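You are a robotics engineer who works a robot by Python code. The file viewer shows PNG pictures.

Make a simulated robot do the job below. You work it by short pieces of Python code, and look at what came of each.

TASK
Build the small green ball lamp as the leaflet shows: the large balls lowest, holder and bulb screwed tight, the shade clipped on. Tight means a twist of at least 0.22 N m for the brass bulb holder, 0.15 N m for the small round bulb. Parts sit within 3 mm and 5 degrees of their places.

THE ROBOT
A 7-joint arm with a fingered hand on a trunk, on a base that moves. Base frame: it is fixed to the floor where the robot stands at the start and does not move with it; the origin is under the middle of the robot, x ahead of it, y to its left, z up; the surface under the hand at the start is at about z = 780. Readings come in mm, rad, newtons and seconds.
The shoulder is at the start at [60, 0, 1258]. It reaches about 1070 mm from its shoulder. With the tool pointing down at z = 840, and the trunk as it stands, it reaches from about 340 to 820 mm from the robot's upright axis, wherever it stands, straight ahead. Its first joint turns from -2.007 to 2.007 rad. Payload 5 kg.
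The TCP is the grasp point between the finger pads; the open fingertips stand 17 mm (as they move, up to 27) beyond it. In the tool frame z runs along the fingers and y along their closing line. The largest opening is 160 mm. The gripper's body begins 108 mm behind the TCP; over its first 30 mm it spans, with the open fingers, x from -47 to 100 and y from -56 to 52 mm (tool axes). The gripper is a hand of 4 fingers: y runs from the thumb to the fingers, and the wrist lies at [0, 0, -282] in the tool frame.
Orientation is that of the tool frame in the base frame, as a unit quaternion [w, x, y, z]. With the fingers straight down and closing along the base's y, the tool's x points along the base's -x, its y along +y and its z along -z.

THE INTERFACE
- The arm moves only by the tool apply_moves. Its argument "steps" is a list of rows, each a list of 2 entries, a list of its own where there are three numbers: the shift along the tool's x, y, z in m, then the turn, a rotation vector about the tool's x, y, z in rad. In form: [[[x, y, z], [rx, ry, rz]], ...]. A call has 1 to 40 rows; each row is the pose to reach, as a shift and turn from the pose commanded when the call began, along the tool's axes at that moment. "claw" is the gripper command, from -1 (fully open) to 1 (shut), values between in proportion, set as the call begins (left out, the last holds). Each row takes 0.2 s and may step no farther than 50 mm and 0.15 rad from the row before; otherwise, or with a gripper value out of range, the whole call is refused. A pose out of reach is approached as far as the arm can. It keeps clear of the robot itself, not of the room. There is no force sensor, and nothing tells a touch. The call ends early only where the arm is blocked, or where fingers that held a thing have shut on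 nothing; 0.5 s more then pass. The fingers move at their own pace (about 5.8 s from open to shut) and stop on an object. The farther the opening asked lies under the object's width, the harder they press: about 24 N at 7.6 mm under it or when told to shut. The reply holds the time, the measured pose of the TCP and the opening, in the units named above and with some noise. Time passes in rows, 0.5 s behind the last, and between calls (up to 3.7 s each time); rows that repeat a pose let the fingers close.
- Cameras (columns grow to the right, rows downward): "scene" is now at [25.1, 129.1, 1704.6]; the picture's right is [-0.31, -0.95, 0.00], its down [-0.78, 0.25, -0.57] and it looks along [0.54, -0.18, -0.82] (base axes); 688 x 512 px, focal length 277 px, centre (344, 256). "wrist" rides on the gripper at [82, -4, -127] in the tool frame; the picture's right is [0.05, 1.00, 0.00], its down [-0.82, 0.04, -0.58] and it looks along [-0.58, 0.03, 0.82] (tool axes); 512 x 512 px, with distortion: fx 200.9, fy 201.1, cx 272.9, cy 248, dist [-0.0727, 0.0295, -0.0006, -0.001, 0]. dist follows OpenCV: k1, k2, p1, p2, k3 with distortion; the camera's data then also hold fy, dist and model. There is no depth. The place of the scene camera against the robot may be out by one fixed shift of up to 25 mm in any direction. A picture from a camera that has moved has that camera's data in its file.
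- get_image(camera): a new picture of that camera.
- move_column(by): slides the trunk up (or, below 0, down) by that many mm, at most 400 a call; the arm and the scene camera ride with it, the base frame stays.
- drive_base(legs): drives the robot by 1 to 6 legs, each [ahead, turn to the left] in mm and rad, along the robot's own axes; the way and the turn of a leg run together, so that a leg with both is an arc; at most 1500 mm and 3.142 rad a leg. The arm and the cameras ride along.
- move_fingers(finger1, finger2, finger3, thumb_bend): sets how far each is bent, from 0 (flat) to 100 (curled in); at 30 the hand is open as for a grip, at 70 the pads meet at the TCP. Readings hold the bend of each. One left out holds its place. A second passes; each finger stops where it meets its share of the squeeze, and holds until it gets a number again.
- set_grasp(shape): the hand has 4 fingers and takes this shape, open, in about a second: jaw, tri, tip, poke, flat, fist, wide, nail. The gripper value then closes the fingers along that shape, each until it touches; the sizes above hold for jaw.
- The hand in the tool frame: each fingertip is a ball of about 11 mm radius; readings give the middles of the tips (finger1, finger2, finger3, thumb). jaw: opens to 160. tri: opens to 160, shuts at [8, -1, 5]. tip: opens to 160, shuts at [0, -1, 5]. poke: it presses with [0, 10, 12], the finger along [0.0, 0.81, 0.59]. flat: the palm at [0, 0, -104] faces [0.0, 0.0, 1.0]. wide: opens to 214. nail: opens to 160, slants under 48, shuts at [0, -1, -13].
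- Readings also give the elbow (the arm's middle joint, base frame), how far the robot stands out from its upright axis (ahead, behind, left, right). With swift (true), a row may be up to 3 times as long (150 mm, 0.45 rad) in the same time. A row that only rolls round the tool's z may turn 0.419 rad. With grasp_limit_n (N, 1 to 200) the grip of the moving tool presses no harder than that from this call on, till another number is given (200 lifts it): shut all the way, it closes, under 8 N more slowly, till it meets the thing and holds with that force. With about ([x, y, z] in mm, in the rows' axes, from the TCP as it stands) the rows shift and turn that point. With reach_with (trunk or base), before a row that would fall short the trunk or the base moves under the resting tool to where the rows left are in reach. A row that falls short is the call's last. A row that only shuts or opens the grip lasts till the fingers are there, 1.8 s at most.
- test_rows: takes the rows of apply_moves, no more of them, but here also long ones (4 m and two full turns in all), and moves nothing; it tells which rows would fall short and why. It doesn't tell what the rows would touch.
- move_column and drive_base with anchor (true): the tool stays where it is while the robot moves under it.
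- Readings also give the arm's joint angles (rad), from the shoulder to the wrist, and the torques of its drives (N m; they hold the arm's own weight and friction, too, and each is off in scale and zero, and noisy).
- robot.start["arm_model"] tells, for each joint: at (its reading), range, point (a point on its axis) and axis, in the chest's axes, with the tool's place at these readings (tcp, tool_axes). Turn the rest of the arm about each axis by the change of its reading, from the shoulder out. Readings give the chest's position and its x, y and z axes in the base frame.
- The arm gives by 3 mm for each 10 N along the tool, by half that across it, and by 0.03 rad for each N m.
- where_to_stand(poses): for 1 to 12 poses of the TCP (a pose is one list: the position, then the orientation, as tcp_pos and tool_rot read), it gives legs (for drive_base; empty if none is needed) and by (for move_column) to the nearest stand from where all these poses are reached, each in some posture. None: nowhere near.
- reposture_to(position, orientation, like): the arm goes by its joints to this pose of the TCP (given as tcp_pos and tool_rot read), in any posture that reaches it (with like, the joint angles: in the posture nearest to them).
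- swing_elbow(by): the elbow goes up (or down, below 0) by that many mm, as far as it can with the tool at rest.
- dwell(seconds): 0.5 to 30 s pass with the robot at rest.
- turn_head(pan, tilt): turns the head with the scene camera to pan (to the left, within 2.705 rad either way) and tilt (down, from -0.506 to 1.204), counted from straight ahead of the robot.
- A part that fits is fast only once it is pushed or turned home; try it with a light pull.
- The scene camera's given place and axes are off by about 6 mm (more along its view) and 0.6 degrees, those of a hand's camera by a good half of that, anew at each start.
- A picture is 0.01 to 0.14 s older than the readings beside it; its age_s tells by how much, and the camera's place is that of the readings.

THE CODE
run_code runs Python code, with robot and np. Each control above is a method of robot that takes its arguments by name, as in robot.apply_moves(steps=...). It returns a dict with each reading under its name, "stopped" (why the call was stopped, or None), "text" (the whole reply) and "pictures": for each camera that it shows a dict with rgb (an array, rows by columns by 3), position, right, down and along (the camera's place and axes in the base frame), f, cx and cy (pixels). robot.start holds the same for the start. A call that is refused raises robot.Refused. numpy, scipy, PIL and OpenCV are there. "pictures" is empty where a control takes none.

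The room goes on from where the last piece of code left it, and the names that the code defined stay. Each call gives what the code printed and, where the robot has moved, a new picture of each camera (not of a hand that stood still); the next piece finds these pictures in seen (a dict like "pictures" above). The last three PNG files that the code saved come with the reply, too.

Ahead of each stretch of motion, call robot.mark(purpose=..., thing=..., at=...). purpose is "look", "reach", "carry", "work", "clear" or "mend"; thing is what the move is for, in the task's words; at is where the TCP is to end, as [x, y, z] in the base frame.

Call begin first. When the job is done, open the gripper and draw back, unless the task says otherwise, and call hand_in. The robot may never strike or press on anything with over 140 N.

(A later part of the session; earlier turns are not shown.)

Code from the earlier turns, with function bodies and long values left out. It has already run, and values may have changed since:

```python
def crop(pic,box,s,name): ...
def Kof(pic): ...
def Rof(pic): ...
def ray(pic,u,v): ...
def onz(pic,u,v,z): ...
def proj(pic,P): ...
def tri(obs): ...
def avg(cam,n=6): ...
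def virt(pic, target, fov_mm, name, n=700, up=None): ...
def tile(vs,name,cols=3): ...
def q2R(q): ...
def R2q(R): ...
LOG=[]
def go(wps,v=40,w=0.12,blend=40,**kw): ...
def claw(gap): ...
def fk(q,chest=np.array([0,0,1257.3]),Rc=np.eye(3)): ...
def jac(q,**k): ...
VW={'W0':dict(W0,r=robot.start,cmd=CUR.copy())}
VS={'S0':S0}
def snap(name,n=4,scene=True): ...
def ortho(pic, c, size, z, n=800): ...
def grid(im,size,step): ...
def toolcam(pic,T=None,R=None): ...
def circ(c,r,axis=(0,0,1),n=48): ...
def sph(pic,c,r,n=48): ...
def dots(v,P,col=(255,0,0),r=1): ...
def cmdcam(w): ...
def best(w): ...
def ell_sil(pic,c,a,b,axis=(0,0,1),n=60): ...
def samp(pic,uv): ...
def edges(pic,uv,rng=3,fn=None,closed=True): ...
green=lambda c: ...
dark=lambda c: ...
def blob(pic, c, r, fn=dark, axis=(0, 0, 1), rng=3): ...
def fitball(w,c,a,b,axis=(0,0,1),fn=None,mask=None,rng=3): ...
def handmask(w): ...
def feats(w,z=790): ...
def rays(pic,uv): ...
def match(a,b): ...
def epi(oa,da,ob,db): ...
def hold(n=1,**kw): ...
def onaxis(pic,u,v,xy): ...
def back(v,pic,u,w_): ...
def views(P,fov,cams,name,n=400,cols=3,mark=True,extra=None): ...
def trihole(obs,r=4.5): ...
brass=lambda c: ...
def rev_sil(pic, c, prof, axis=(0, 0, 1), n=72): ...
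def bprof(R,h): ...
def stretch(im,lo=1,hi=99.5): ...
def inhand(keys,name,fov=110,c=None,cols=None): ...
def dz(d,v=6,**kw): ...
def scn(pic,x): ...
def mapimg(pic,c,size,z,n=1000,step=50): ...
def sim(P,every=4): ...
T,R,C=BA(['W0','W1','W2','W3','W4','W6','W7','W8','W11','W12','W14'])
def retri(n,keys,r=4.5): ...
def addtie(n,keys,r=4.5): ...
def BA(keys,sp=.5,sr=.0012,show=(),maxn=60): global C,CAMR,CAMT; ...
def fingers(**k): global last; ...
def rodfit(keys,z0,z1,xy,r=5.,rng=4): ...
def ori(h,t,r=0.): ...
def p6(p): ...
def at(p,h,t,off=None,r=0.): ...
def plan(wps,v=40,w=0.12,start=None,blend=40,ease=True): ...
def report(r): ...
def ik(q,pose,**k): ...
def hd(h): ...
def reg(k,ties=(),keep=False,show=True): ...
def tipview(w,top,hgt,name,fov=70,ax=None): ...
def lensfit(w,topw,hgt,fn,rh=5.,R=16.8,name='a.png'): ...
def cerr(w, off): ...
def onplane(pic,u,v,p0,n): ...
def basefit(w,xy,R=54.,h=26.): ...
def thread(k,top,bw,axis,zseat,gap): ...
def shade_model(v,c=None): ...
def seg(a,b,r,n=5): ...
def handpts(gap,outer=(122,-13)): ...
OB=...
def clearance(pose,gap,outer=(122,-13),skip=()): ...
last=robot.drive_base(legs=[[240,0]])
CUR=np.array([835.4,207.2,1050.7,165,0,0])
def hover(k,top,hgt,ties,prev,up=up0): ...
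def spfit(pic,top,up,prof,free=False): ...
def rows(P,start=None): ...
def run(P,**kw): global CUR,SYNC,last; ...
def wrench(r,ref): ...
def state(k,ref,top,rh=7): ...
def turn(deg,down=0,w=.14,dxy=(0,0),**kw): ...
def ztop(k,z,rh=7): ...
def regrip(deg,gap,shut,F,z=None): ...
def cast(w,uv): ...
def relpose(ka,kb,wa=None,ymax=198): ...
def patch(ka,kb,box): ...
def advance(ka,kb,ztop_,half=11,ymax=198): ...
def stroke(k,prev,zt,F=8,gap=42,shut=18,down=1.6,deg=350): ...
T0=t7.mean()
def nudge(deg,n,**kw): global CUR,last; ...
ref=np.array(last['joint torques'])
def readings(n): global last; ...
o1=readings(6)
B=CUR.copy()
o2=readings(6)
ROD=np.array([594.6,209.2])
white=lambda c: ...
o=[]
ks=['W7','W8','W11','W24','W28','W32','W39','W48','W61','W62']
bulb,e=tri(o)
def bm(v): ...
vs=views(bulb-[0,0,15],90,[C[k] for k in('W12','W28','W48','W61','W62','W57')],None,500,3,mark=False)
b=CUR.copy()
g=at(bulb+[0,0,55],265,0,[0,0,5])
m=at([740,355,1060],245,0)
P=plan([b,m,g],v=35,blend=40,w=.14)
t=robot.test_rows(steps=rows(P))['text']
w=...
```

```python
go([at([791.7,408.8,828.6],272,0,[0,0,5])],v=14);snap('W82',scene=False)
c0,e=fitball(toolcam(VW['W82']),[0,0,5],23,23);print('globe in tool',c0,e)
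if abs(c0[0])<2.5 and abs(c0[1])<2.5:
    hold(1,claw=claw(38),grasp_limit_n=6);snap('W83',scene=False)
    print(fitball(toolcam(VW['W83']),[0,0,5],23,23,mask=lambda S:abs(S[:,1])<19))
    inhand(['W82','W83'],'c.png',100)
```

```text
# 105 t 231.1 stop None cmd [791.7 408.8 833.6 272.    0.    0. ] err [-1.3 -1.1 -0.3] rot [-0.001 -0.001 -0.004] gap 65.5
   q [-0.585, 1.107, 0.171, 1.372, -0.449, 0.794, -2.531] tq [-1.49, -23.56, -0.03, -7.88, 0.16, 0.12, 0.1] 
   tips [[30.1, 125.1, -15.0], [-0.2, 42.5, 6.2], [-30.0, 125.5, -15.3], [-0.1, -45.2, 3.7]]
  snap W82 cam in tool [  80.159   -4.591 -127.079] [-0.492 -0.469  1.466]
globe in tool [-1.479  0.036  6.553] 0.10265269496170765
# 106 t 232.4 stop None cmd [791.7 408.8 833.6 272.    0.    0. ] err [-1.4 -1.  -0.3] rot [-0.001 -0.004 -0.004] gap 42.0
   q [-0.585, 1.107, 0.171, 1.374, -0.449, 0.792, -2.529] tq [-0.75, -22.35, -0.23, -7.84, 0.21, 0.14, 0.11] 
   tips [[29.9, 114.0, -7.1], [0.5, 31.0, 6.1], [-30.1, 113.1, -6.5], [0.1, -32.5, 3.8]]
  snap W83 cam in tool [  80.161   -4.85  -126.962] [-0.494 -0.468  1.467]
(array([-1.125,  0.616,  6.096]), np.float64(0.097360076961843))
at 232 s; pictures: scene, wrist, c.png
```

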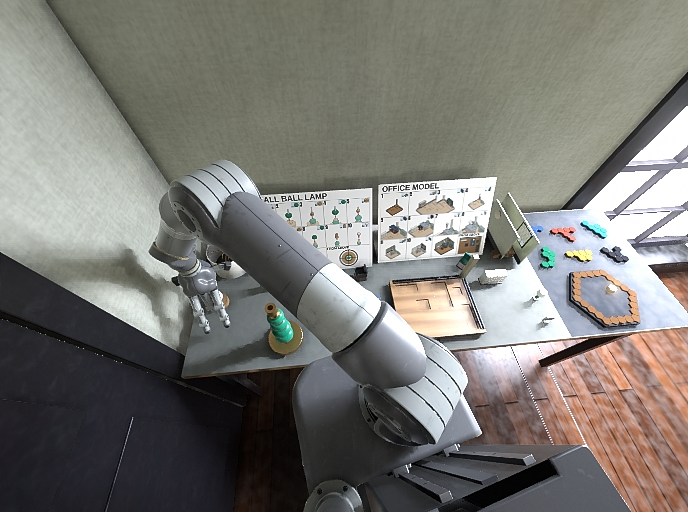

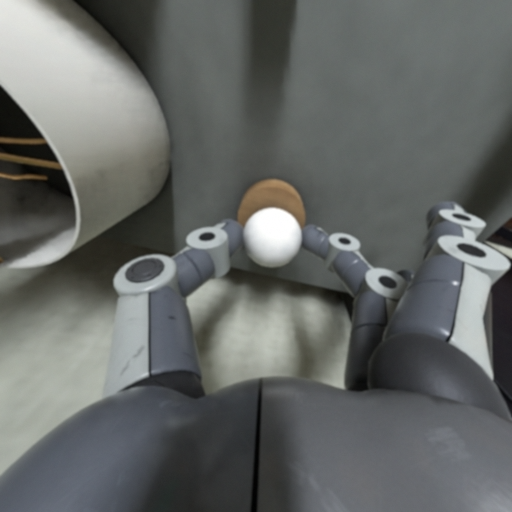

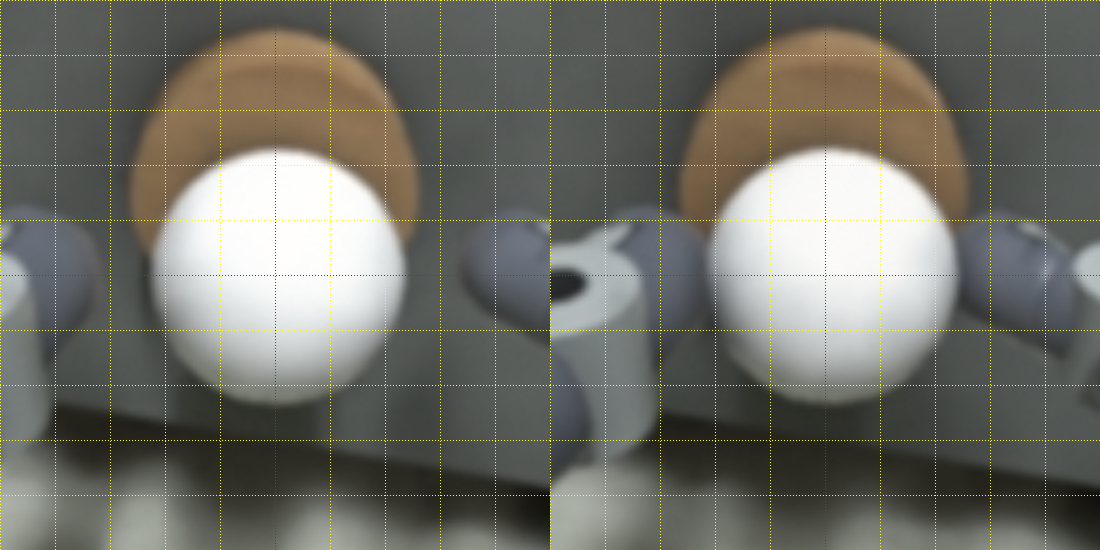

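```python
robot.mark(purpose='carry',thing='small round bulb',at=[595,209,1068])
dz(45,v=9);snap('W84');inhand(['W83','W84'],'c.png',130,c=[0,0,30])
gt=np.array([-.2,.6,4.7]);b=CUR.copy();b[2]=960
P=plan([b,at([650,265,1105],276,0,gt),at([*(ROD+[1.3,0]),1096],278,0,gt)],v=35,blend=50);sim(P)
B=P[-1].copy();B[2]=1065;B2=B.copy();B2[3]-=330;sim(np.vstack([P,plan([B],start=P[-1]),plan([B2],start=B,w=.4)]),every=6)
print(robot.test_rows(steps=rows(P))['text'])
```

```text
# 107 t 234.2 stop None cmd [791.7 408.8 878.6 272.    0.    0. ] err [-0.1  0.2  0.2] rot [ 0.    -0.003 -0.004] gap 41.4
   q [-0.574, 1.019, 0.185, 1.41, -0.461, 0.852, -2.548] tq [-0.46, -22.27, -0.16, -6.76, -0.05, 0.24, -0.01] 
   tips [[30.3, 95.6, 4.2], [0.5, 31.0, 6.1], [-29.9, 94.7, 4.9], [0.1, -32.5, 3.8]]
  snap W84 cam in tool [  82.14    -3.404 -126.487] [-0.493 -0.467  1.465]
[791.7   408.8   889.717 272.      0.      0.   ] [-0.573  1.002  0.189  1.413 -0.463  0.871 -2.559] 0.0
[758.909 375.345 994.794 272.93    0.      0.   ] [-0.527  0.728  0.221  1.63  -0.452  0.94  -2.608] 0.0
[ 683.94   298.86  1074.342  275.055    0.       0.   ] [-0.428  0.386  0.277  1.975 -0.39   0.933 -2.692] 0.0
[ 604.211  217.013 1101.979  277.716    0.       0.   ] [-0.33   0.089  0.304  2.292 -0.273  0.892 -2.853] 0.0
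[ 596.522  209.085 1100.7    278.       0.       0.   ] [-0.323  0.066  0.302  2.323 -0.259  0.88  -2.869] 0.0
[791.7   408.8   889.717 272.      0.      0.   ] [-0.573  1.002  0.189  1.413 -0.463  0.871 -2.559] 0.0
[ 721.424  337.103 1034.568  273.992    0.       0.   ] [-0.481  0.558  0.247  1.816 -0.426  0.92  -2.634] 0.0
[ 604.211  217.013 1101.979  277.716    0.       0.   ] [-0.33   0.089  0.304  2.292 -0.273  0.892 -2.853] 0.0
[ 596.522  209.085 1065.     256.       0.       0.   ] [-0.374  0.143  0.255  2.353 -0.255  0.757 -2.422] 0.0
[ 596.522  209.085 1065.     124.       0.       0.   ] [-0.613  0.138  0.005  2.353 -0.197  0.756 -0.172] 0.0
[ 596.522  209.085 1065.      -8.       0.       0.   ] [-0.852  0.142 -0.245  2.352 -0.139  0.757  2.077] 0.0
[ 596.522  209.085 1065.     -52.       0.       0.   ] [-0.937  0.146 -0.333  2.352 -0.118  0.758  2.824] 0.0
every row is in reach
fingertips at the last pose, as now bent (base frame): [[506.0, 166.0, 1096.0], [565.0, 204.0, 1094.0], [497.0, 225.0, 1095.0], [628.0, 213.0, 1096.0]]
at 234 s; pictures: scene, wrist, c.png
```

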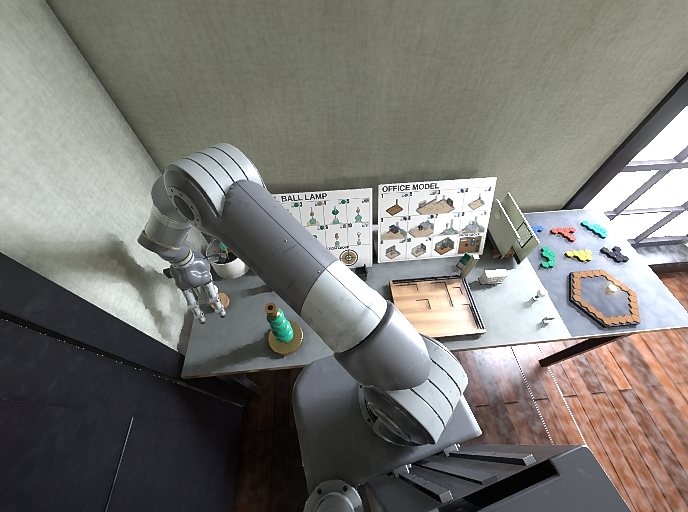

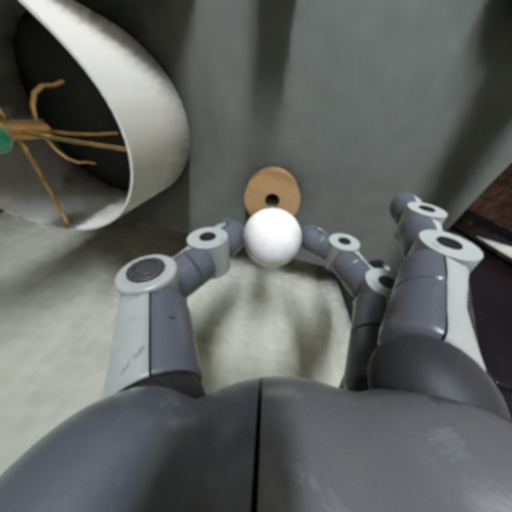

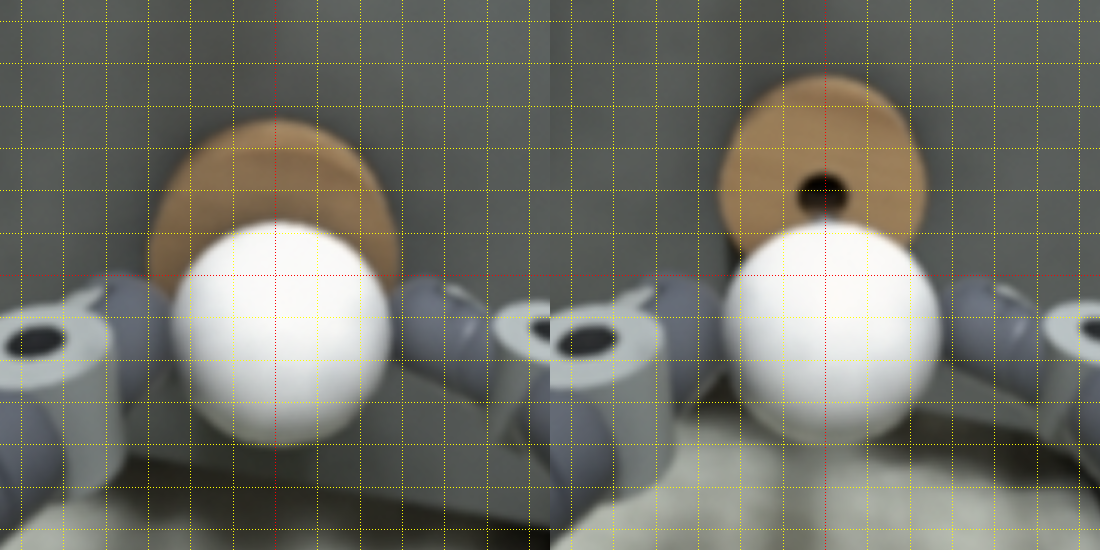

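```python
w=best(VW['W84']);c,r_,e=blob(w,[791.5,408.5,800],7.5);print('block hole',c,r_,w['R'].inv().apply(c-w['t']))
P=plan([b,at([650,265,1105],273,0,gt),at([*(ROD+[1.3,0]),1100],274,0,gt)],v=35,blend=50)
run(P);snap('W85');w=reg('W85',[]);x,n,e=basefit(w,ROD);print('base',x)
c,r_,e=blob(w,[*ROD,1028.7],7,dark);print('socket',c,r_,e);print('rim',blob(w,[*ROD,1028.7],14.5,None))
print('bulb tip',w['t']+w['R'].apply(gt+[0,0,48]),fitball(toolcam(VW['W85']),[0,0,5],23,23,mask=lambda S:abs(S[:,1])<19))
vs=[]
for k in('W84','W85'):
    v=virt(toolcam(VW[k]),[0,0,55],70,None,n=600,up=np.array([1.,0,0]));v['rgb']=(255*(v['rgb']/255.)**.6).astype(np.uint8);dots(v,circ(gt+[0,0,48],6.5),r=.8);dots(v,np.array([gt+[0,0,z] for z in range(0,130,10)]),(255,255,0));vs.append(v)
dots(vs[1],circ(w['R'].inv().apply(np.r_[ROD,1028.7]-w['t']),7),(0,0,255),.8);dots(vs[1],circ(w['R'].inv().apply(np.r_[ROD,1028.7]-w['t']),14.5),(0,0,255),.8)
tile(vs,'a.png',2)
```

```text
block hole [791.604 409.112 800.   ] 7.278093630527971 [-0.346  0.214 78.97 ]
# 108 t 237.3 stop None cmd [ 596.512  209.042 1104.7    274.       0.       0.   ] err [-0.712 -0.942 -0.1  ] rot [ 0.    -0.006 -0.005] gap 41.3
   q [-0.333, 0.054, 0.291, 2.325, -0.26, 0.887, -2.798] tq [-0.9, -8.73, -1.45, -8.18, -0.04, 0.18, 0.02] 
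   tips [[30.3, 95.6, 4.2], [0.5, 31.0, 6.1], [-29.9, 94.7, 4.9], [0.1, -32.5, 3.8]]
  snap W85 cam in tool [  80.88    -3.571 -127.367] [-0.492 -0.465  1.465]
res 0.17055760814464643 tie px 0.10417082806779902 T [  83.417   -2.662 -126.269] +- [0.262 0.213 0.506] dR [-0.004 -0.004  0.   ]
   W85 tcp-cmd [-0.721 -0.994 -0.104] [-0.    -0.005 -0.004] vs readings [ 0.083 -0.428  0.074 -0.371  0.242  0.142]
base [594.076 208.108  54.615]
socket [ 594.15   209.303 1028.7  ] 7.232347697575188 0.07524164232433328
rim (array([ 594.244,  208.684, 1028.7  ]), np.float64(14.47256972812182), np.float64(0.14998455893871543))
bulb tip [ 595.432  208.195 1051.893] (array([-0.868,  0.684,  6.162]), np.float64(0.17447224718277402))
at 237 s; pictures: scene, wrist, a.png
```

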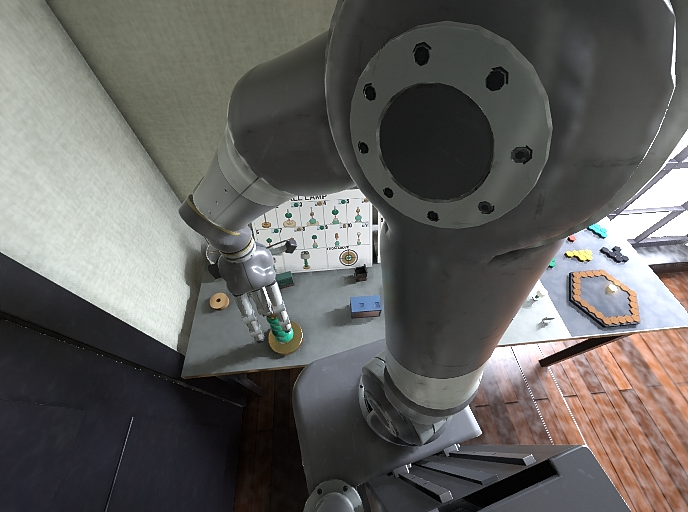

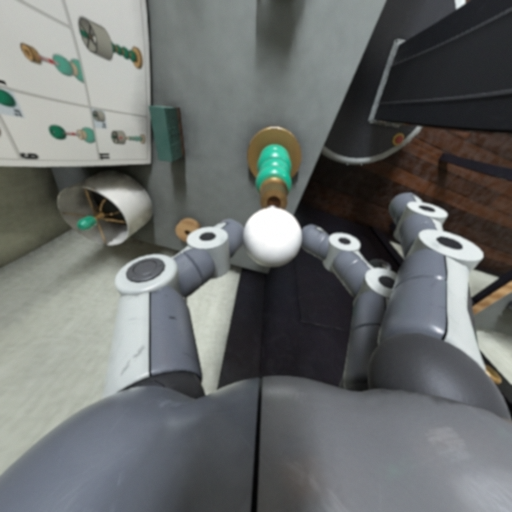

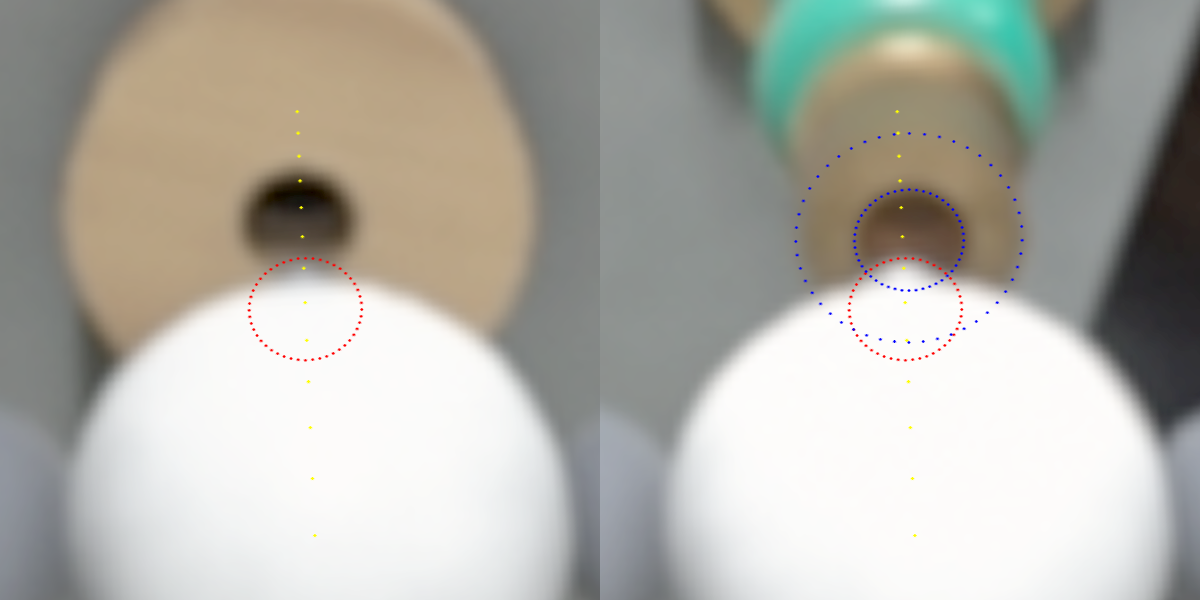

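```python
ROD=np.array([594.3,209.0])
def bstate(k):
    w=best(VW[k]);tc=toolcam(VW[k]);c,e=fitball(tc,[0,0,5],22.7,22.7,mask=lambda S:abs(S[:,1])<19);u=proj(tc,c)[0]
    print('   >>',k,'z-cmd %.2f'%(w['t'][2]-CUR[2]),'xy',w['t'][:2],'Fz %.1f'%wrench(last,ref),'tq7',last['joint torques'][6],'globe',c,'px',u)
    return w['t'][2]-CUR[2],wrench(last,ref),u
A=CUR.copy();A[:2]+=[-1.2,.8];A[2]-=20
go([A],v=9);snap('W86',scene=False);ref=(np.array(last['joint torques'])*2+np.array(LOG[-2]['r']['joint torques'])+[0,-.6,0,.3,0,0,0])/3
_,_,u0=bstate('W86');prev='W86'
for i,d in enumerate([6,3,3,2.5,2.5,2.5,2.5]):
    A=CUR.copy();A[2]-=d;run(plan([A],v=3.1,ease=False));k='W87_%d'%i;snap(k,scene=False);dzz,F,u=bstate(k)
    print('   cam moved',relpose('W86',k,ymax=185)[1],'cmd',CUR[2]-VW['W86']['cmd'][2])
    if F>3 or dzz>1.2 or np.linalg.norm(u-u0)>.5:break
print('tip z',CUR[2]-52.7)
inhand(['W86',k],'c.png',110,c=[0,0,30])
```

```text
# 109 t 238.7 stop None cmd [ 595.312  209.842 1084.7    274.       0.       0.   ] err [-1.212 -0.542  1.2  ] rot [-0.003 -0.003 -0.003] gap 41.3
   q [-0.34, 0.094, 0.293, 2.34, -0.264, 0.826, -2.756] tq [-2.35, -8.99, -1.09, -7.71, 0.12, 0.1, 0.06] 
   tips [[30.3, 95.6, 4.2], [0.5, 31.0, 6.1], [-29.9, 94.7, 4.9], [0.1, -32.5, 3.8]]
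  snap W86 cam in tool [  79.901   -4.171 -126.856] [-0.491 -0.467  1.468]
   >> W86 z-cmd 1.12 xy [594.696 209.965] Fz 0.3 tq7 0.06 globe [0.195 0.644 4.447] px [272.326 237.56 ]
# 110 t 239.6 stop None cmd [ 595.312  209.842 1078.7    274.       0.       0.   ] err [-0.612 -1.042  1.2  ] rot [-0.003 -0.003 -0.003] gap 41.3
   q [-0.342, 0.108, 0.293, 2.346, -0.264, 0.805, -2.744] tq [-0.4, -9.34, -1.48, -7.75, 0.07, 0.1, -0.05] 
   tips [[30.3, 95.6, 4.2], [0.5, 31.0, 6.1], [-29.9, 94.7, 4.9], [0.1, -32.5, 3.8]]
  snap W87_0 cam in tool [  81.151   -3.385 -126.655] [-0.49  -0.467  1.469]
   >> W87_0 z-cmd 0.86 xy [594.563 209.225] Fz -0.3 tq7 -0.05 globe [0.154 0.639 4.548] px [272.317 237.534]
   cam moved [ 0.042  0.28  -6.016  0.209 -0.504  0.588] cmd -6.0
# 111 t 240.2 stop None cmd [ 595.312  209.842 1075.7    274.       0.       0.   ] err [-1.512 -1.442 -0.5  ] rot [-0.003 -0.003 -0.005] gap 41.3
   q [-0.342, 0.115, 0.293, 2.349, -0.265, 0.792, -2.737] tq [-0.84, -9.8, -1.1, -7.83, 0.13, 0.17, 0.06] 
   tips [[30.3, 95.6, 4.2], [0.5, 31.0, 6.1], [-29.9, 94.7, 4.9], [0.1, -32.5, 3.8]]
  snap W87_1 cam in tool [  81.194   -4.204 -127.553] [-0.492 -0.465  1.467]
   >> W87_1 z-cmd -0.09 xy [594.407 208.949] Fz -1.1 tq7 0.06 globe [0.03  0.628 4.629] px [272.296 237.612]
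   cam moved [ 0.042 -0.51  -9.565  0.186  0.469 -0.089] cmd -9.0
# 112 t 240.7 stop None cmd [ 595.312  209.842 1072.7    274.       0.       0.   ] err [-2.112 -0.542  0.5  ] rot [-0.003 -0.003 -0.003] gap 41.5
   q [-0.344, 0.124, 0.291, 2.351, -0.265, 0.782, -2.73] tq [-0.65, -10.8, -1.05, -7.16, 0.26, 0.18, -0.04] 
   tips [[30.3, 95.6, 4.2], [0.5, 31.0, 6.1], [-29.9, 94.7, 4.9], [0.1, -32.5, 3.8]]
  snap W87_2 cam in tool [  81.589   -6.963 -126.444] [-0.491 -0.465  1.468]
   >> W87_2 z-cmd -0.03 xy [594.845 209.401] Fz -1.4 tq7 -0.04 globe [0.563 0.451 4.738] px [272.101 236.942]
   cam moved [  0.621   0.409 -12.287   0.04    0.191   0.168] cmd -12.0
tip z 1020.0
at 241 s; pictures: scene, wrist, c.png
```

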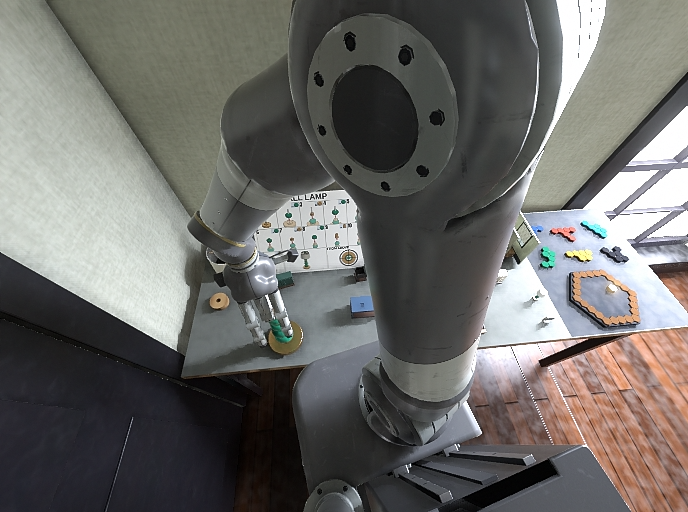

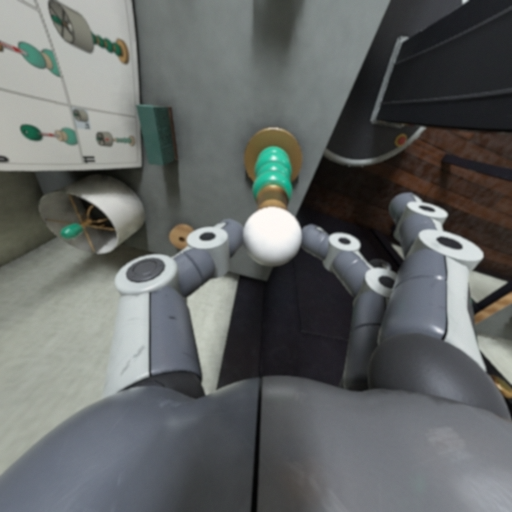

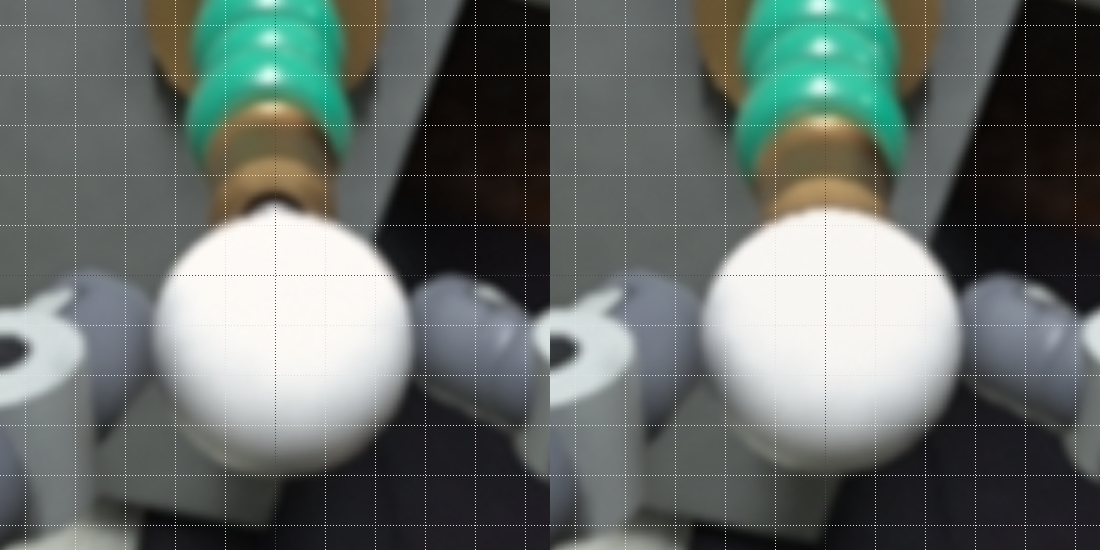

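```python
A=CUR.copy();A[2]-=2;run(np.array([A]));snap('W88',scene=False);bstate('W88');print('   cam moved',relpose('W87_2','W88',ymax=185)[1])
```

```text
# 113 t 241.1 stop None cmd [ 595.312  209.842 1070.7    274.       0.       0.   ] err [-2.012 -0.542  2.1  ] rot [-0.001 -0.001 -0.005] gap 41.1
   q [-0.342, 0.126, 0.291, 2.351, -0.265, 0.78, -2.728] tq [-1.76, -8.85, -0.77, -7.59, -0.07, -0.04, 0.16] 
   tips [[30.3, 95.6, 4.2], [0.5, 31.0, 6.1], [-29.9, 94.7, 4.9], [0.1, -32.5, 3.8]]
  snap W88 cam in tool [  81.381   -6.709 -126.472] [-0.488 -0.465  1.467]
   >> W88 z-cmd 1.54 xy [594.935 209.246] Fz 0.6 tq7 0.16 globe [0.133 0.387 4.376] px [271.988 237.662]
   cam moved [ 0.055 -0.617 -0.871  0.27  -0.136 -0.223]
at 241 s; pictures: scene, wrist
```

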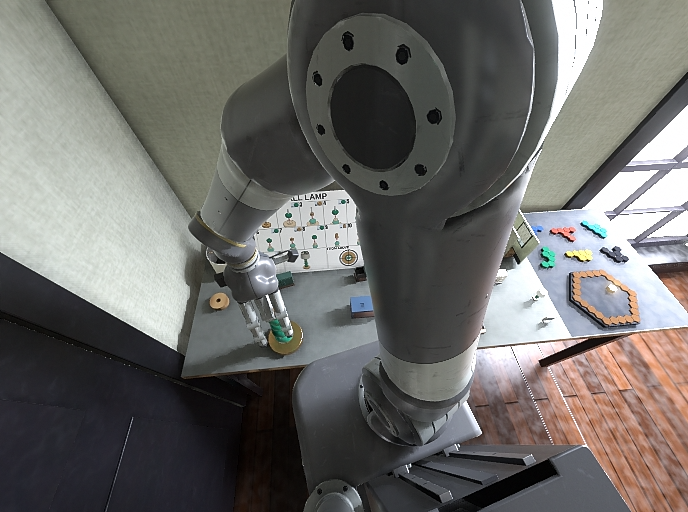

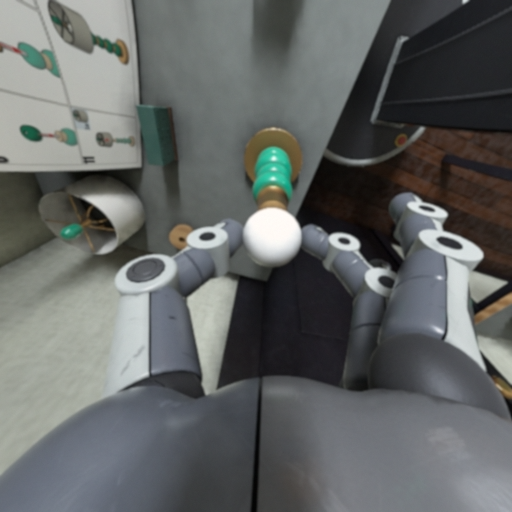

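```python
robot.mark(purpose='work',thing='small round bulb',at=[594,209,1064])
def gz(k,wref='W88'):
    wb,x,e=relpose(wref,k,ymax=185) if k!=wref and abs((VW[k]['cmd'][3]-VW[wref]['cmd'][3]+180)%360-180)<2 else (best(VW[k]),None,None)
    tc=toolcam(VW[k]);c,_=fitball(tc,[0,0,5],22.7,22.7,mask=lambda S:abs(S[:,1])<19);p=onaxis(wb,*proj(tc,c)[0],ROD);print('   globe',k,p,x);return p[2]
gz('W88')
turn(330,1.8,w=.4);snap('W89',scene=False);bstate('W89');gz('W89')
inhand(['W88','W89'],'c.png',110,c=[0,0,30])
```

```text
globe W88 [ 594.572  209.027 1067.951] None
# 114 t 245.1 stop None cmd [ 595.312  209.842 1068.9    -56.       0.       0.   ] err [-1.512 -1.842  0.3  ] rot [-0.003 -0.001 -0.004] gap 41.1
   q [-0.899, 0.133, -0.291, 2.353, -0.138, 0.771, 2.911] tq [-1.6, -10.25, -1.38, -6.87, 0.26, 0.23, 0.17] 
   tips [[30.3, 95.6, 4.2], [0.5, 31.0, 6.1], [-29.9, 94.7, 4.9], [0.1, -32.5, 3.8]]
  snap W89 cam in tool [  81.175   -5.24  -127.385] [-0.493 -0.47   1.466]
   >> W89 z-cmd 0.43 xy [594.324 208.764] Fz -0.2 tq7 0.17 globe [0.368 1.016 3.779] px [272.817 237.859]
   globe W89 [ 593.37   208.315 1064.724] None
at 245 s; pictures: scene, wrist, c.png
```

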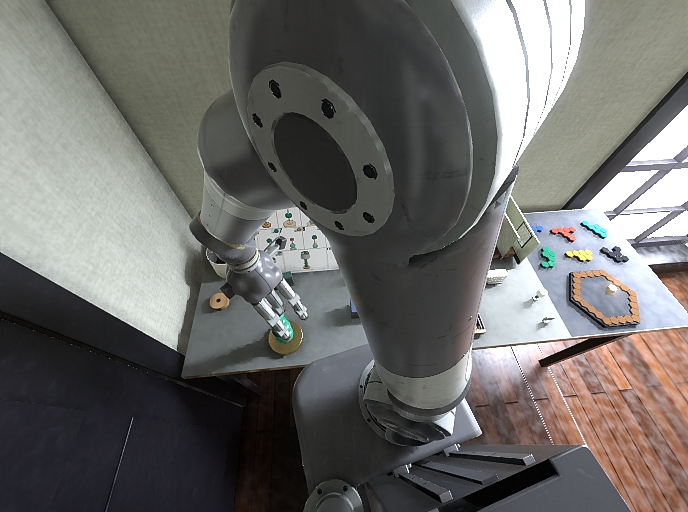

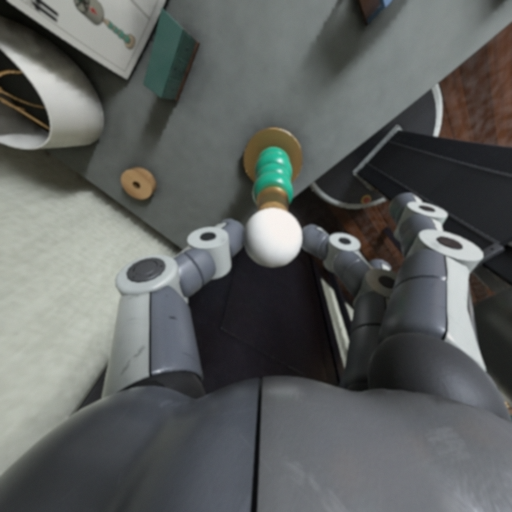

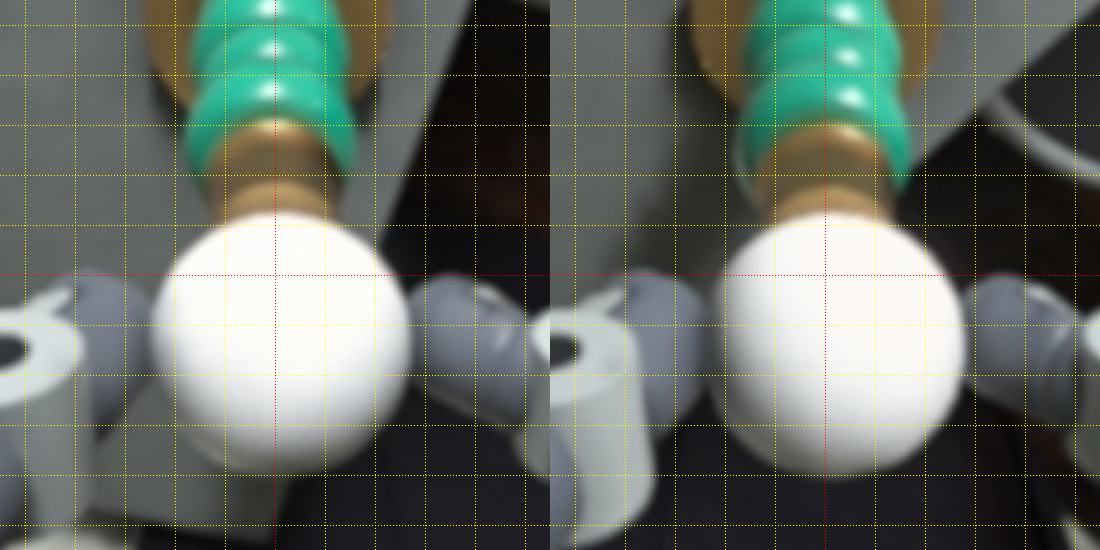

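```python
regrip(330,58,34,6,z=CUR[2]+.3);snap('W90',scene=False);bstate('W90');gz('W90')
hold(1,claw=claw(34),grasp_limit_n=6)
turn(310,2.4,w=.4);snap('W91',scene=False);bstate('W91');gz('W91')
inhand(['W90','W91'],'c.png',110,c=[0,0,30])
```

```text
# 115 t 250.2 stop None cmd [ 595.312  209.842 1069.2    274.       0.       0.   ] err [-1.712 -1.442 -0.5  ] rot [-0.     0.003  0.002] gap 57.8
   q [-0.353, 0.133, 0.281, 2.349, -0.258, 0.777, -2.742] tq [-0.85, -9.93, -1.36, -8.05, 0.1, 0.16, 0.05] 
   tips [[29.8, 123.0, -12.7], [-0.6, 39.8, 6.0], [-29.6, 122.1, -13.2], [0.0, -40.6, 3.3]]
  snap W90 cam in tool [  79.326   -5.636 -127.325] [-0.492 -0.465  1.468]
   >> W90 z-cmd -0.23 xy [594.491 209.842] Fz -1.7 tq7 0.05 globe [0.721 0.477 3.725] px [272.137 237.478]
   globe W90 [ 594.84   209.059 1065.444] [ 1.128  0.566 -3.49   1.293  6.101  0.29 ]
# 116 t 251.7 stop None cmd [ 595.312  209.842 1069.2    274.       0.       0.   ] err [-0.812 -0.742  0.   ] rot [-0.     0.003 -0.003] gap 40.8
   q [-0.353, 0.133, 0.279, 2.349, -0.258, 0.777, -2.735] tq [-1.17, -10.77, -1.18, -7.31, 0.12, 0.29, 0.08] 
   tips [[30.7, 111.0, -2.6], [0.2, 30.4, 6.5], [-30.3, 109.2, -2.8], [0.5, -33.2, 3.5]]
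# 117 t 255.4 stop None cmd [ 595.312  209.842 1066.8    -36.       0.       0.   ] err [-1.512 -0.042  0.1  ] rot [ 0.003  0.001 -0.002] gap 41.3
   q [-0.813, 0.134, -0.202, 2.354, -0.15, 0.766, 2.576] tq [-1.34, -11.13, -1.4, -7.87, 0.01, 0.11, 0.02] 
   tips [[30.2, 93.3, 4.0], [0.2, 30.4, 6.5], [-29.6, 95.2, 5.3], [0.5, -33.2, 3.5]]
  snap W91 cam in tool [  81.304   -4.5   -127.3  ] [-0.493 -0.465  1.467]
   >> W91 z-cmd -0.32 xy [593.637 209.779] Fz -3.2 tq7 0.02 globe [0.826 0.875 3.617] px [272.661 237.46 ]
   globe W91 [ 593.951  208.477 1063.182] None
at 255 s; pictures: scene, wrist, c.png
```

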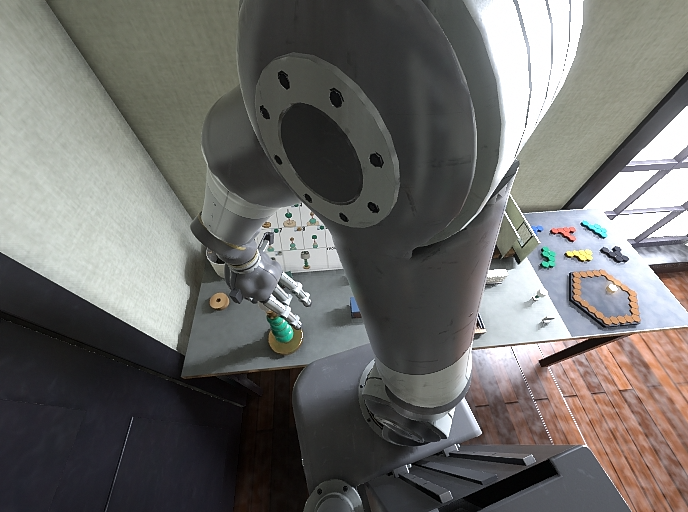

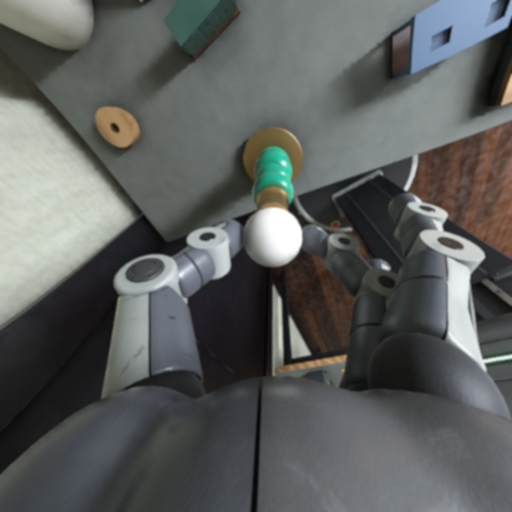

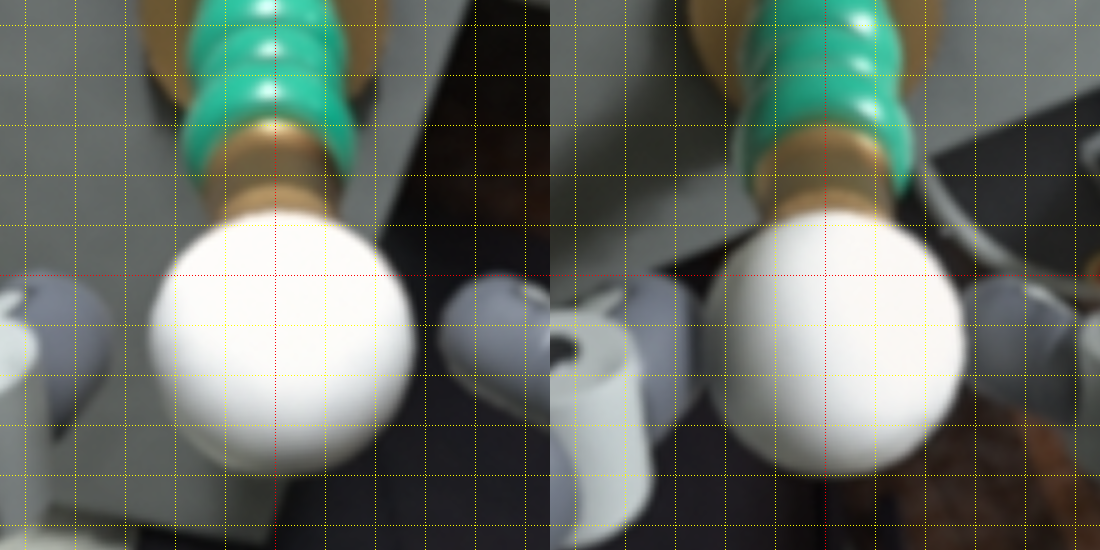

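```python
regrip(310,58,34,6);snap('W92',scene=False);gz('W92')
hold(1,claw=claw(34),grasp_limit_n=6)
turn(310,2.2,w=.4);snap('W93',scene=False);bstate('W93');gz('W91','W91');gz('W93','W91')
inhand(['W91','W93'],'c.png',110,c=[0,0,30])
```

```text
# 118 t 260.3 stop None cmd [ 595.312  209.842 1066.8    274.       0.       0.   ] err [-0.512 -0.242 -0.7  ] rot [0.003 0.    0.007] gap 56.9
   q [-0.298, 0.138, 0.335, 2.354, -0.267, 0.761, -2.731] tq [-0.56, -9.23, -1.27, -7.33, 0.14, 0.14, 0.02] 
   tips [[30.2, 123.3, -13.4], [0.0, 38.8, 6.1], [-30.5, 123.3, -15.0], [0.2, -41.4, 4.4]]
  snap W92 cam in tool [  80.669   -3.845 -127.128] [-0.494 -0.467  1.467]
   globe W92 [ 594.594  209.029 1063.017] [ 0.095 -0.087 -6.108  6.407  3.545 -4.076]
# 119 t 261.8 stop None cmd [ 595.312  209.842 1066.8    274.       0.       0.   ] err [-0.412 -0.442 -0.9  ] rot [0.001 0.001 0.002] gap 40.9
   q [-0.298, 0.14, 0.333, 2.354, -0.267, 0.761, -2.726] tq [-0.5, -10.61, -1.25, -7.83, 0.04, 0.08, 0.02] 
   tips [[29.7, 112.6, -4.8], [-0.5, 30.5, 6.7], [-29.8, 109.3, -2.7], [-0.7, -33.0, 4.3]]
# 120 t 266.0 stop None cmd [ 595.312  209.842 1064.6    -36.       0.       0.   ] err [-1.012 -0.342 -1.5  ] rot [-0.001 -0.004 -0.   ] gap 40.3
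   q [-0.874, 0.138, -0.265, 2.358, -0.136, 0.754, 2.567] tq [-1.03, -11.03, -1.89, -8.11, 0.02, 0.06, -0.09] 
   tips [[29.7, 99.3, 3.1], [-0.5, 30.5, 6.7], [-30.6, 101.4, 2.9], [-0.7, -33.0, 4.3]]
  snap W93 cam in tool [  82.078   -5.421 -128.182] [-0.494 -0.468  1.464]
   >> W93 z-cmd -1.11 xy [594.573 209.63 ] Fz -3.6 tq7 -0.09 globe [0.655 1.018 3.283] px [272.835 237.893]
   globe W91 [ 593.951  208.477 1063.182] None
   globe W93 [ 594.028  208.597 1060.899] [-0.489 -0.054 -2.302 -1.44  -3.999 -5.582]
at 266 s; pictures: scene, wrist, c.png
```

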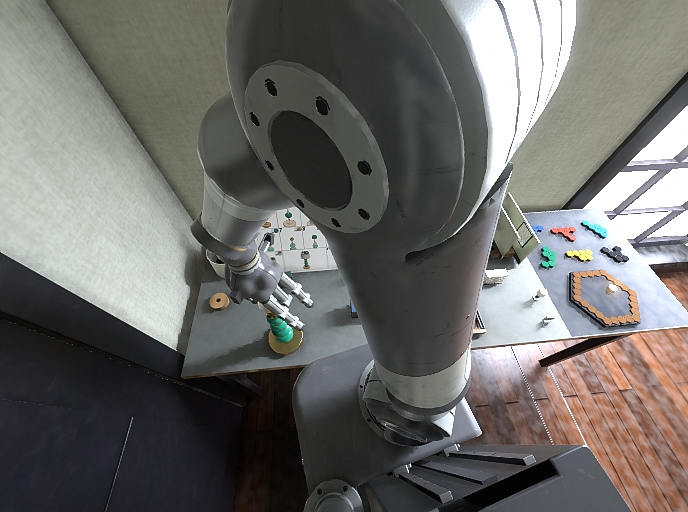

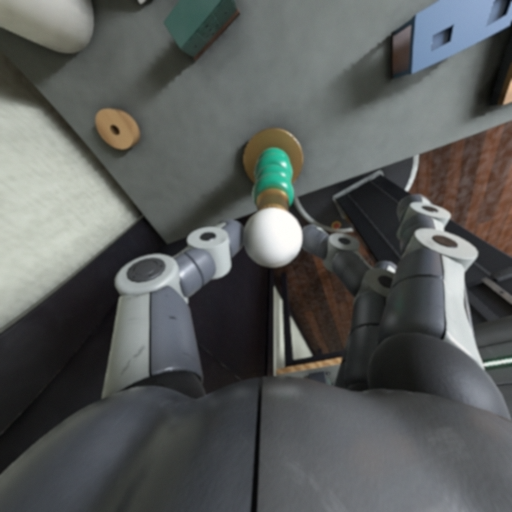

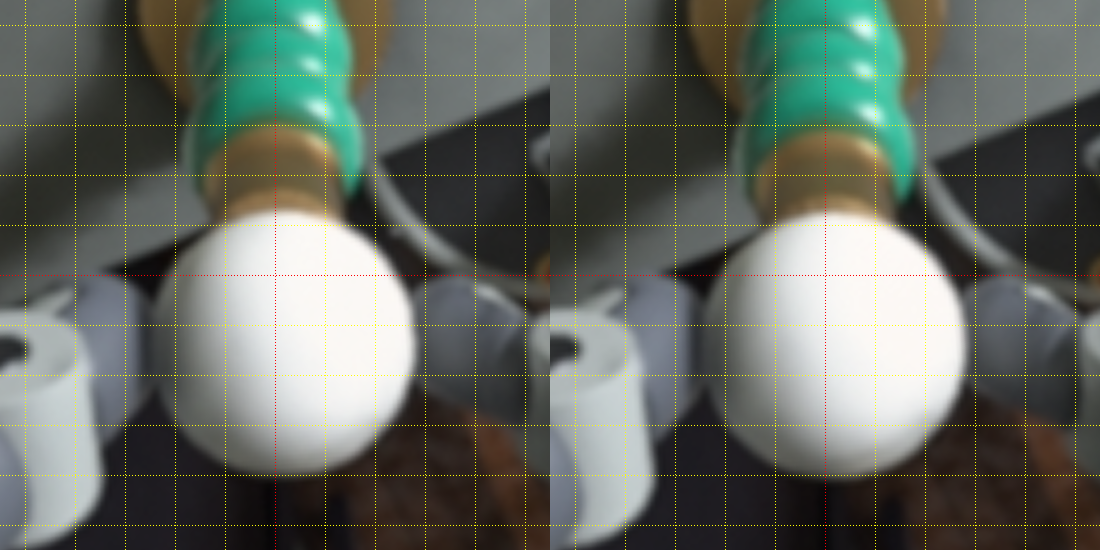

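```python
regrip(310,58,34,6,z=CUR[2]+.8);snap('W94',scene=False);gz('W94')
hold(1,claw=claw(34),grasp_limit_n=6)
for i in range(3):
    turn(103,.7,w=.35);snap('W95_%d'%i,scene=False);bstate('W95_%d'%i)
    lag=(q2R(last['tool_rot'])*ori(*CUR[3:]).inv()).as_rotvec()[2]
    if last['joint torques'][6]-T0>.1: break
inhand(['W94','W95_%d'%i],'c.png',110,c=[0,0,30])
```

```text
# 121 t 271.7 stop None cmd [ 595.312  209.842 1065.4    274.       0.       0.   ] err [-1.012 -0.842 -0.6  ] rot [ 0.001  0.001 -0.005] gap 56.8
   q [-0.279, 0.143, 0.358, 2.354, -0.281, 0.761, -2.707] tq [-0.79, -10.32, -1.71, -7.98, 0.15, 0.16, 0.15] 
   tips [[29.6, 125.6, -14.5], [-0.5, 39.2, 5.6], [-30.0, 124.7, -14.8], [0.4, -41.4, 4.2]]
  snap W94 cam in tool [  79.91    -4.831 -126.923] [-0.488 -0.466  1.464]
   globe W94 [ 594.857  209.058 1060.255] [ 0.833  0.049 -7.252  1.97   1.85   1.683]
# 122 t 273.2 stop None cmd [ 595.312  209.842 1065.4    274.       0.       0.   ] err [-1.312 -0.842 -0.6  ] rot [ 0.001  0.001 -0.005] gap 40.5
   q [-0.279, 0.143, 0.36, 2.354, -0.281, 0.761, -2.707] tq [-0.91, -9.91, -1.23, -8.08, 0.0, 0.16, -0.03] 
   tips [[30.1, 112.0, -6.1], [0.0, 30.9, 6.0], [-30.2, 111.0, -3.7], [0.3, -33.5, 4.4]]
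# 123 t 275.3 stop None cmd [ 595.312  209.842 1064.7    171.       0.       0.   ] err [-0.512 -0.842 -1.3  ] rot [-0.    -0.006 -0.005] gap 39.5
   q [-0.522, 0.136, 0.106, 2.356, -0.223, 0.75, -0.955] tq [-1.85, -10.16, -0.76, -6.93, 0.73, 0.19, -0.07] 
   tips [[30.7, 95.3, 4.4], [-0.1, 30.2, 5.9], [-30.1, 103.9, 1.1], [0.3, -33.5, 4.2]]
  snap W95_0 cam in tool [  82.004   -3.141 -128.194] [-0.49  -0.467  1.466]
   >> W95_0 z-cmd -0.93 xy [595.157 209.471] Fz -0.1 tq7 -0.07 globe [ 0.199 -0.283  4.712] px [271.128 237.317]
# 124 t 277.6 stop None cmd [ 595.312  209.842 1064.      68.       0.       0.   ] err [-0.712 -0.742 -1.1  ] rot [ 0.002  0.004 -0.003] gap 39.0
   q [-0.679, 0.14, -0.063, 2.353, -0.176, 0.757, 0.789] tq [-0.8, -10.57, -1.39, -7.64, 0.12, 0.23, 0.02] 
   tips [[30.7, 95.3, 4.4], [-0.6, 31.3, 7.0], [-30.1, 103.9, 1.1], [-0.6, -32.9, 3.6]]
  snap W95_1 cam in tool [  83.15    -4.194 -128.335] [-0.494 -0.467  1.466]
   >> W95_1 z-cmd -0.76 xy [594.792 209.528] Fz -2.0 tq7 0.02 globe [-1.248  0.472  3.991] px [272.011 239.443]
# 125 t 279.5 stop None cmd [ 595.312  209.842 1063.3    -35.       0.       0.   ] err [-0.612  0.658 -2.3  ] rot [ 0.001 -0.004 -0.   ] gap 39.0
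   q [-0.853, 0.141, -0.241, 2.36, -0.141, 0.749, 2.56] tq [0.28, -10.19, -2.33, -7.57, 0.17, 0.21, 0.16] 
   tips [[30.7, 95.3, 4.4], [-0.6, 31.3, 7.0], [-30.1, 103.9, 1.1], [-0.6, -32.9, 3.6]]
  snap W95_2 cam in tool [  79.761   -3.743 -128.233] [-0.493 -0.466  1.469]
   >> W95_2 z-cmd -1.66 xy [593.603 210.162] Fz -1.4 tq7 0.16 globe [0.745 0.923 3.153] px [272.717 237.881]
at 280 s; pictures: scene, wrist, c.png
```

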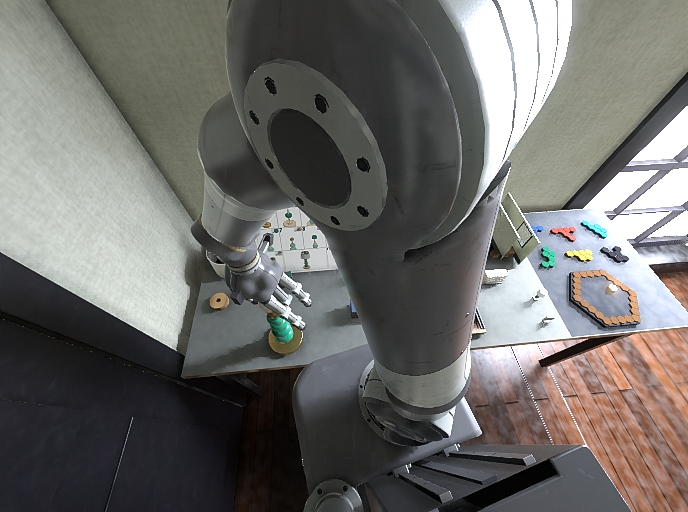

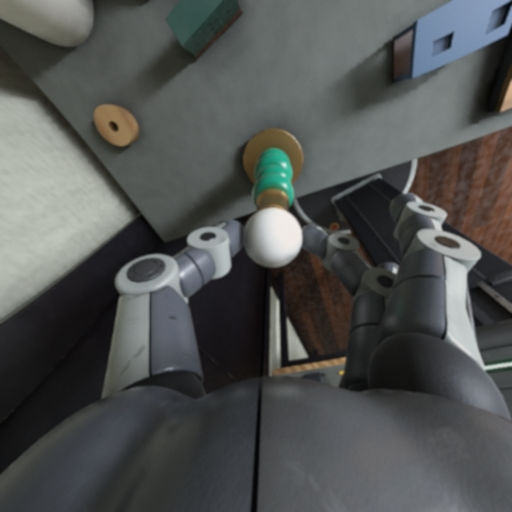

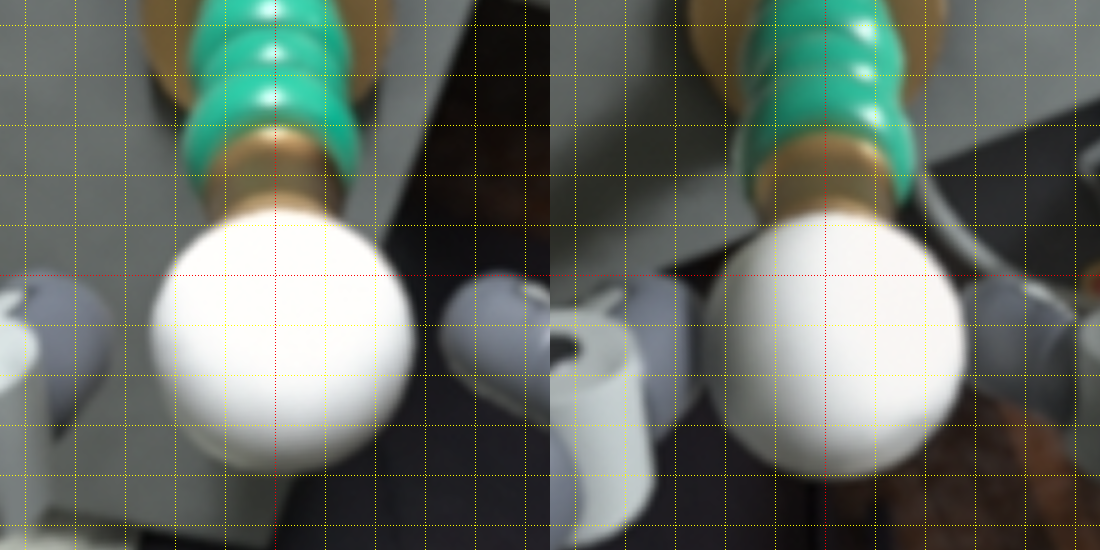

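```python
gz('W93','W93');gz('W95_2','W93');o1=readings(4)
```

```text
globe W93 [ 594.098  208.696 1059.43 ] None
   globe W95_2 [ 594.231  208.89  1058.203] [ 0.86   1.868 -1.046 -1.713 -1.524 21.848]
tq7 [0.17 0.07 0.12 0.23] mean [ -1.1   -10.523  -1.387  -7.657   0.188   0.098   0.147  -0.   ]
at 282 s; pictures: scene, wrist
```

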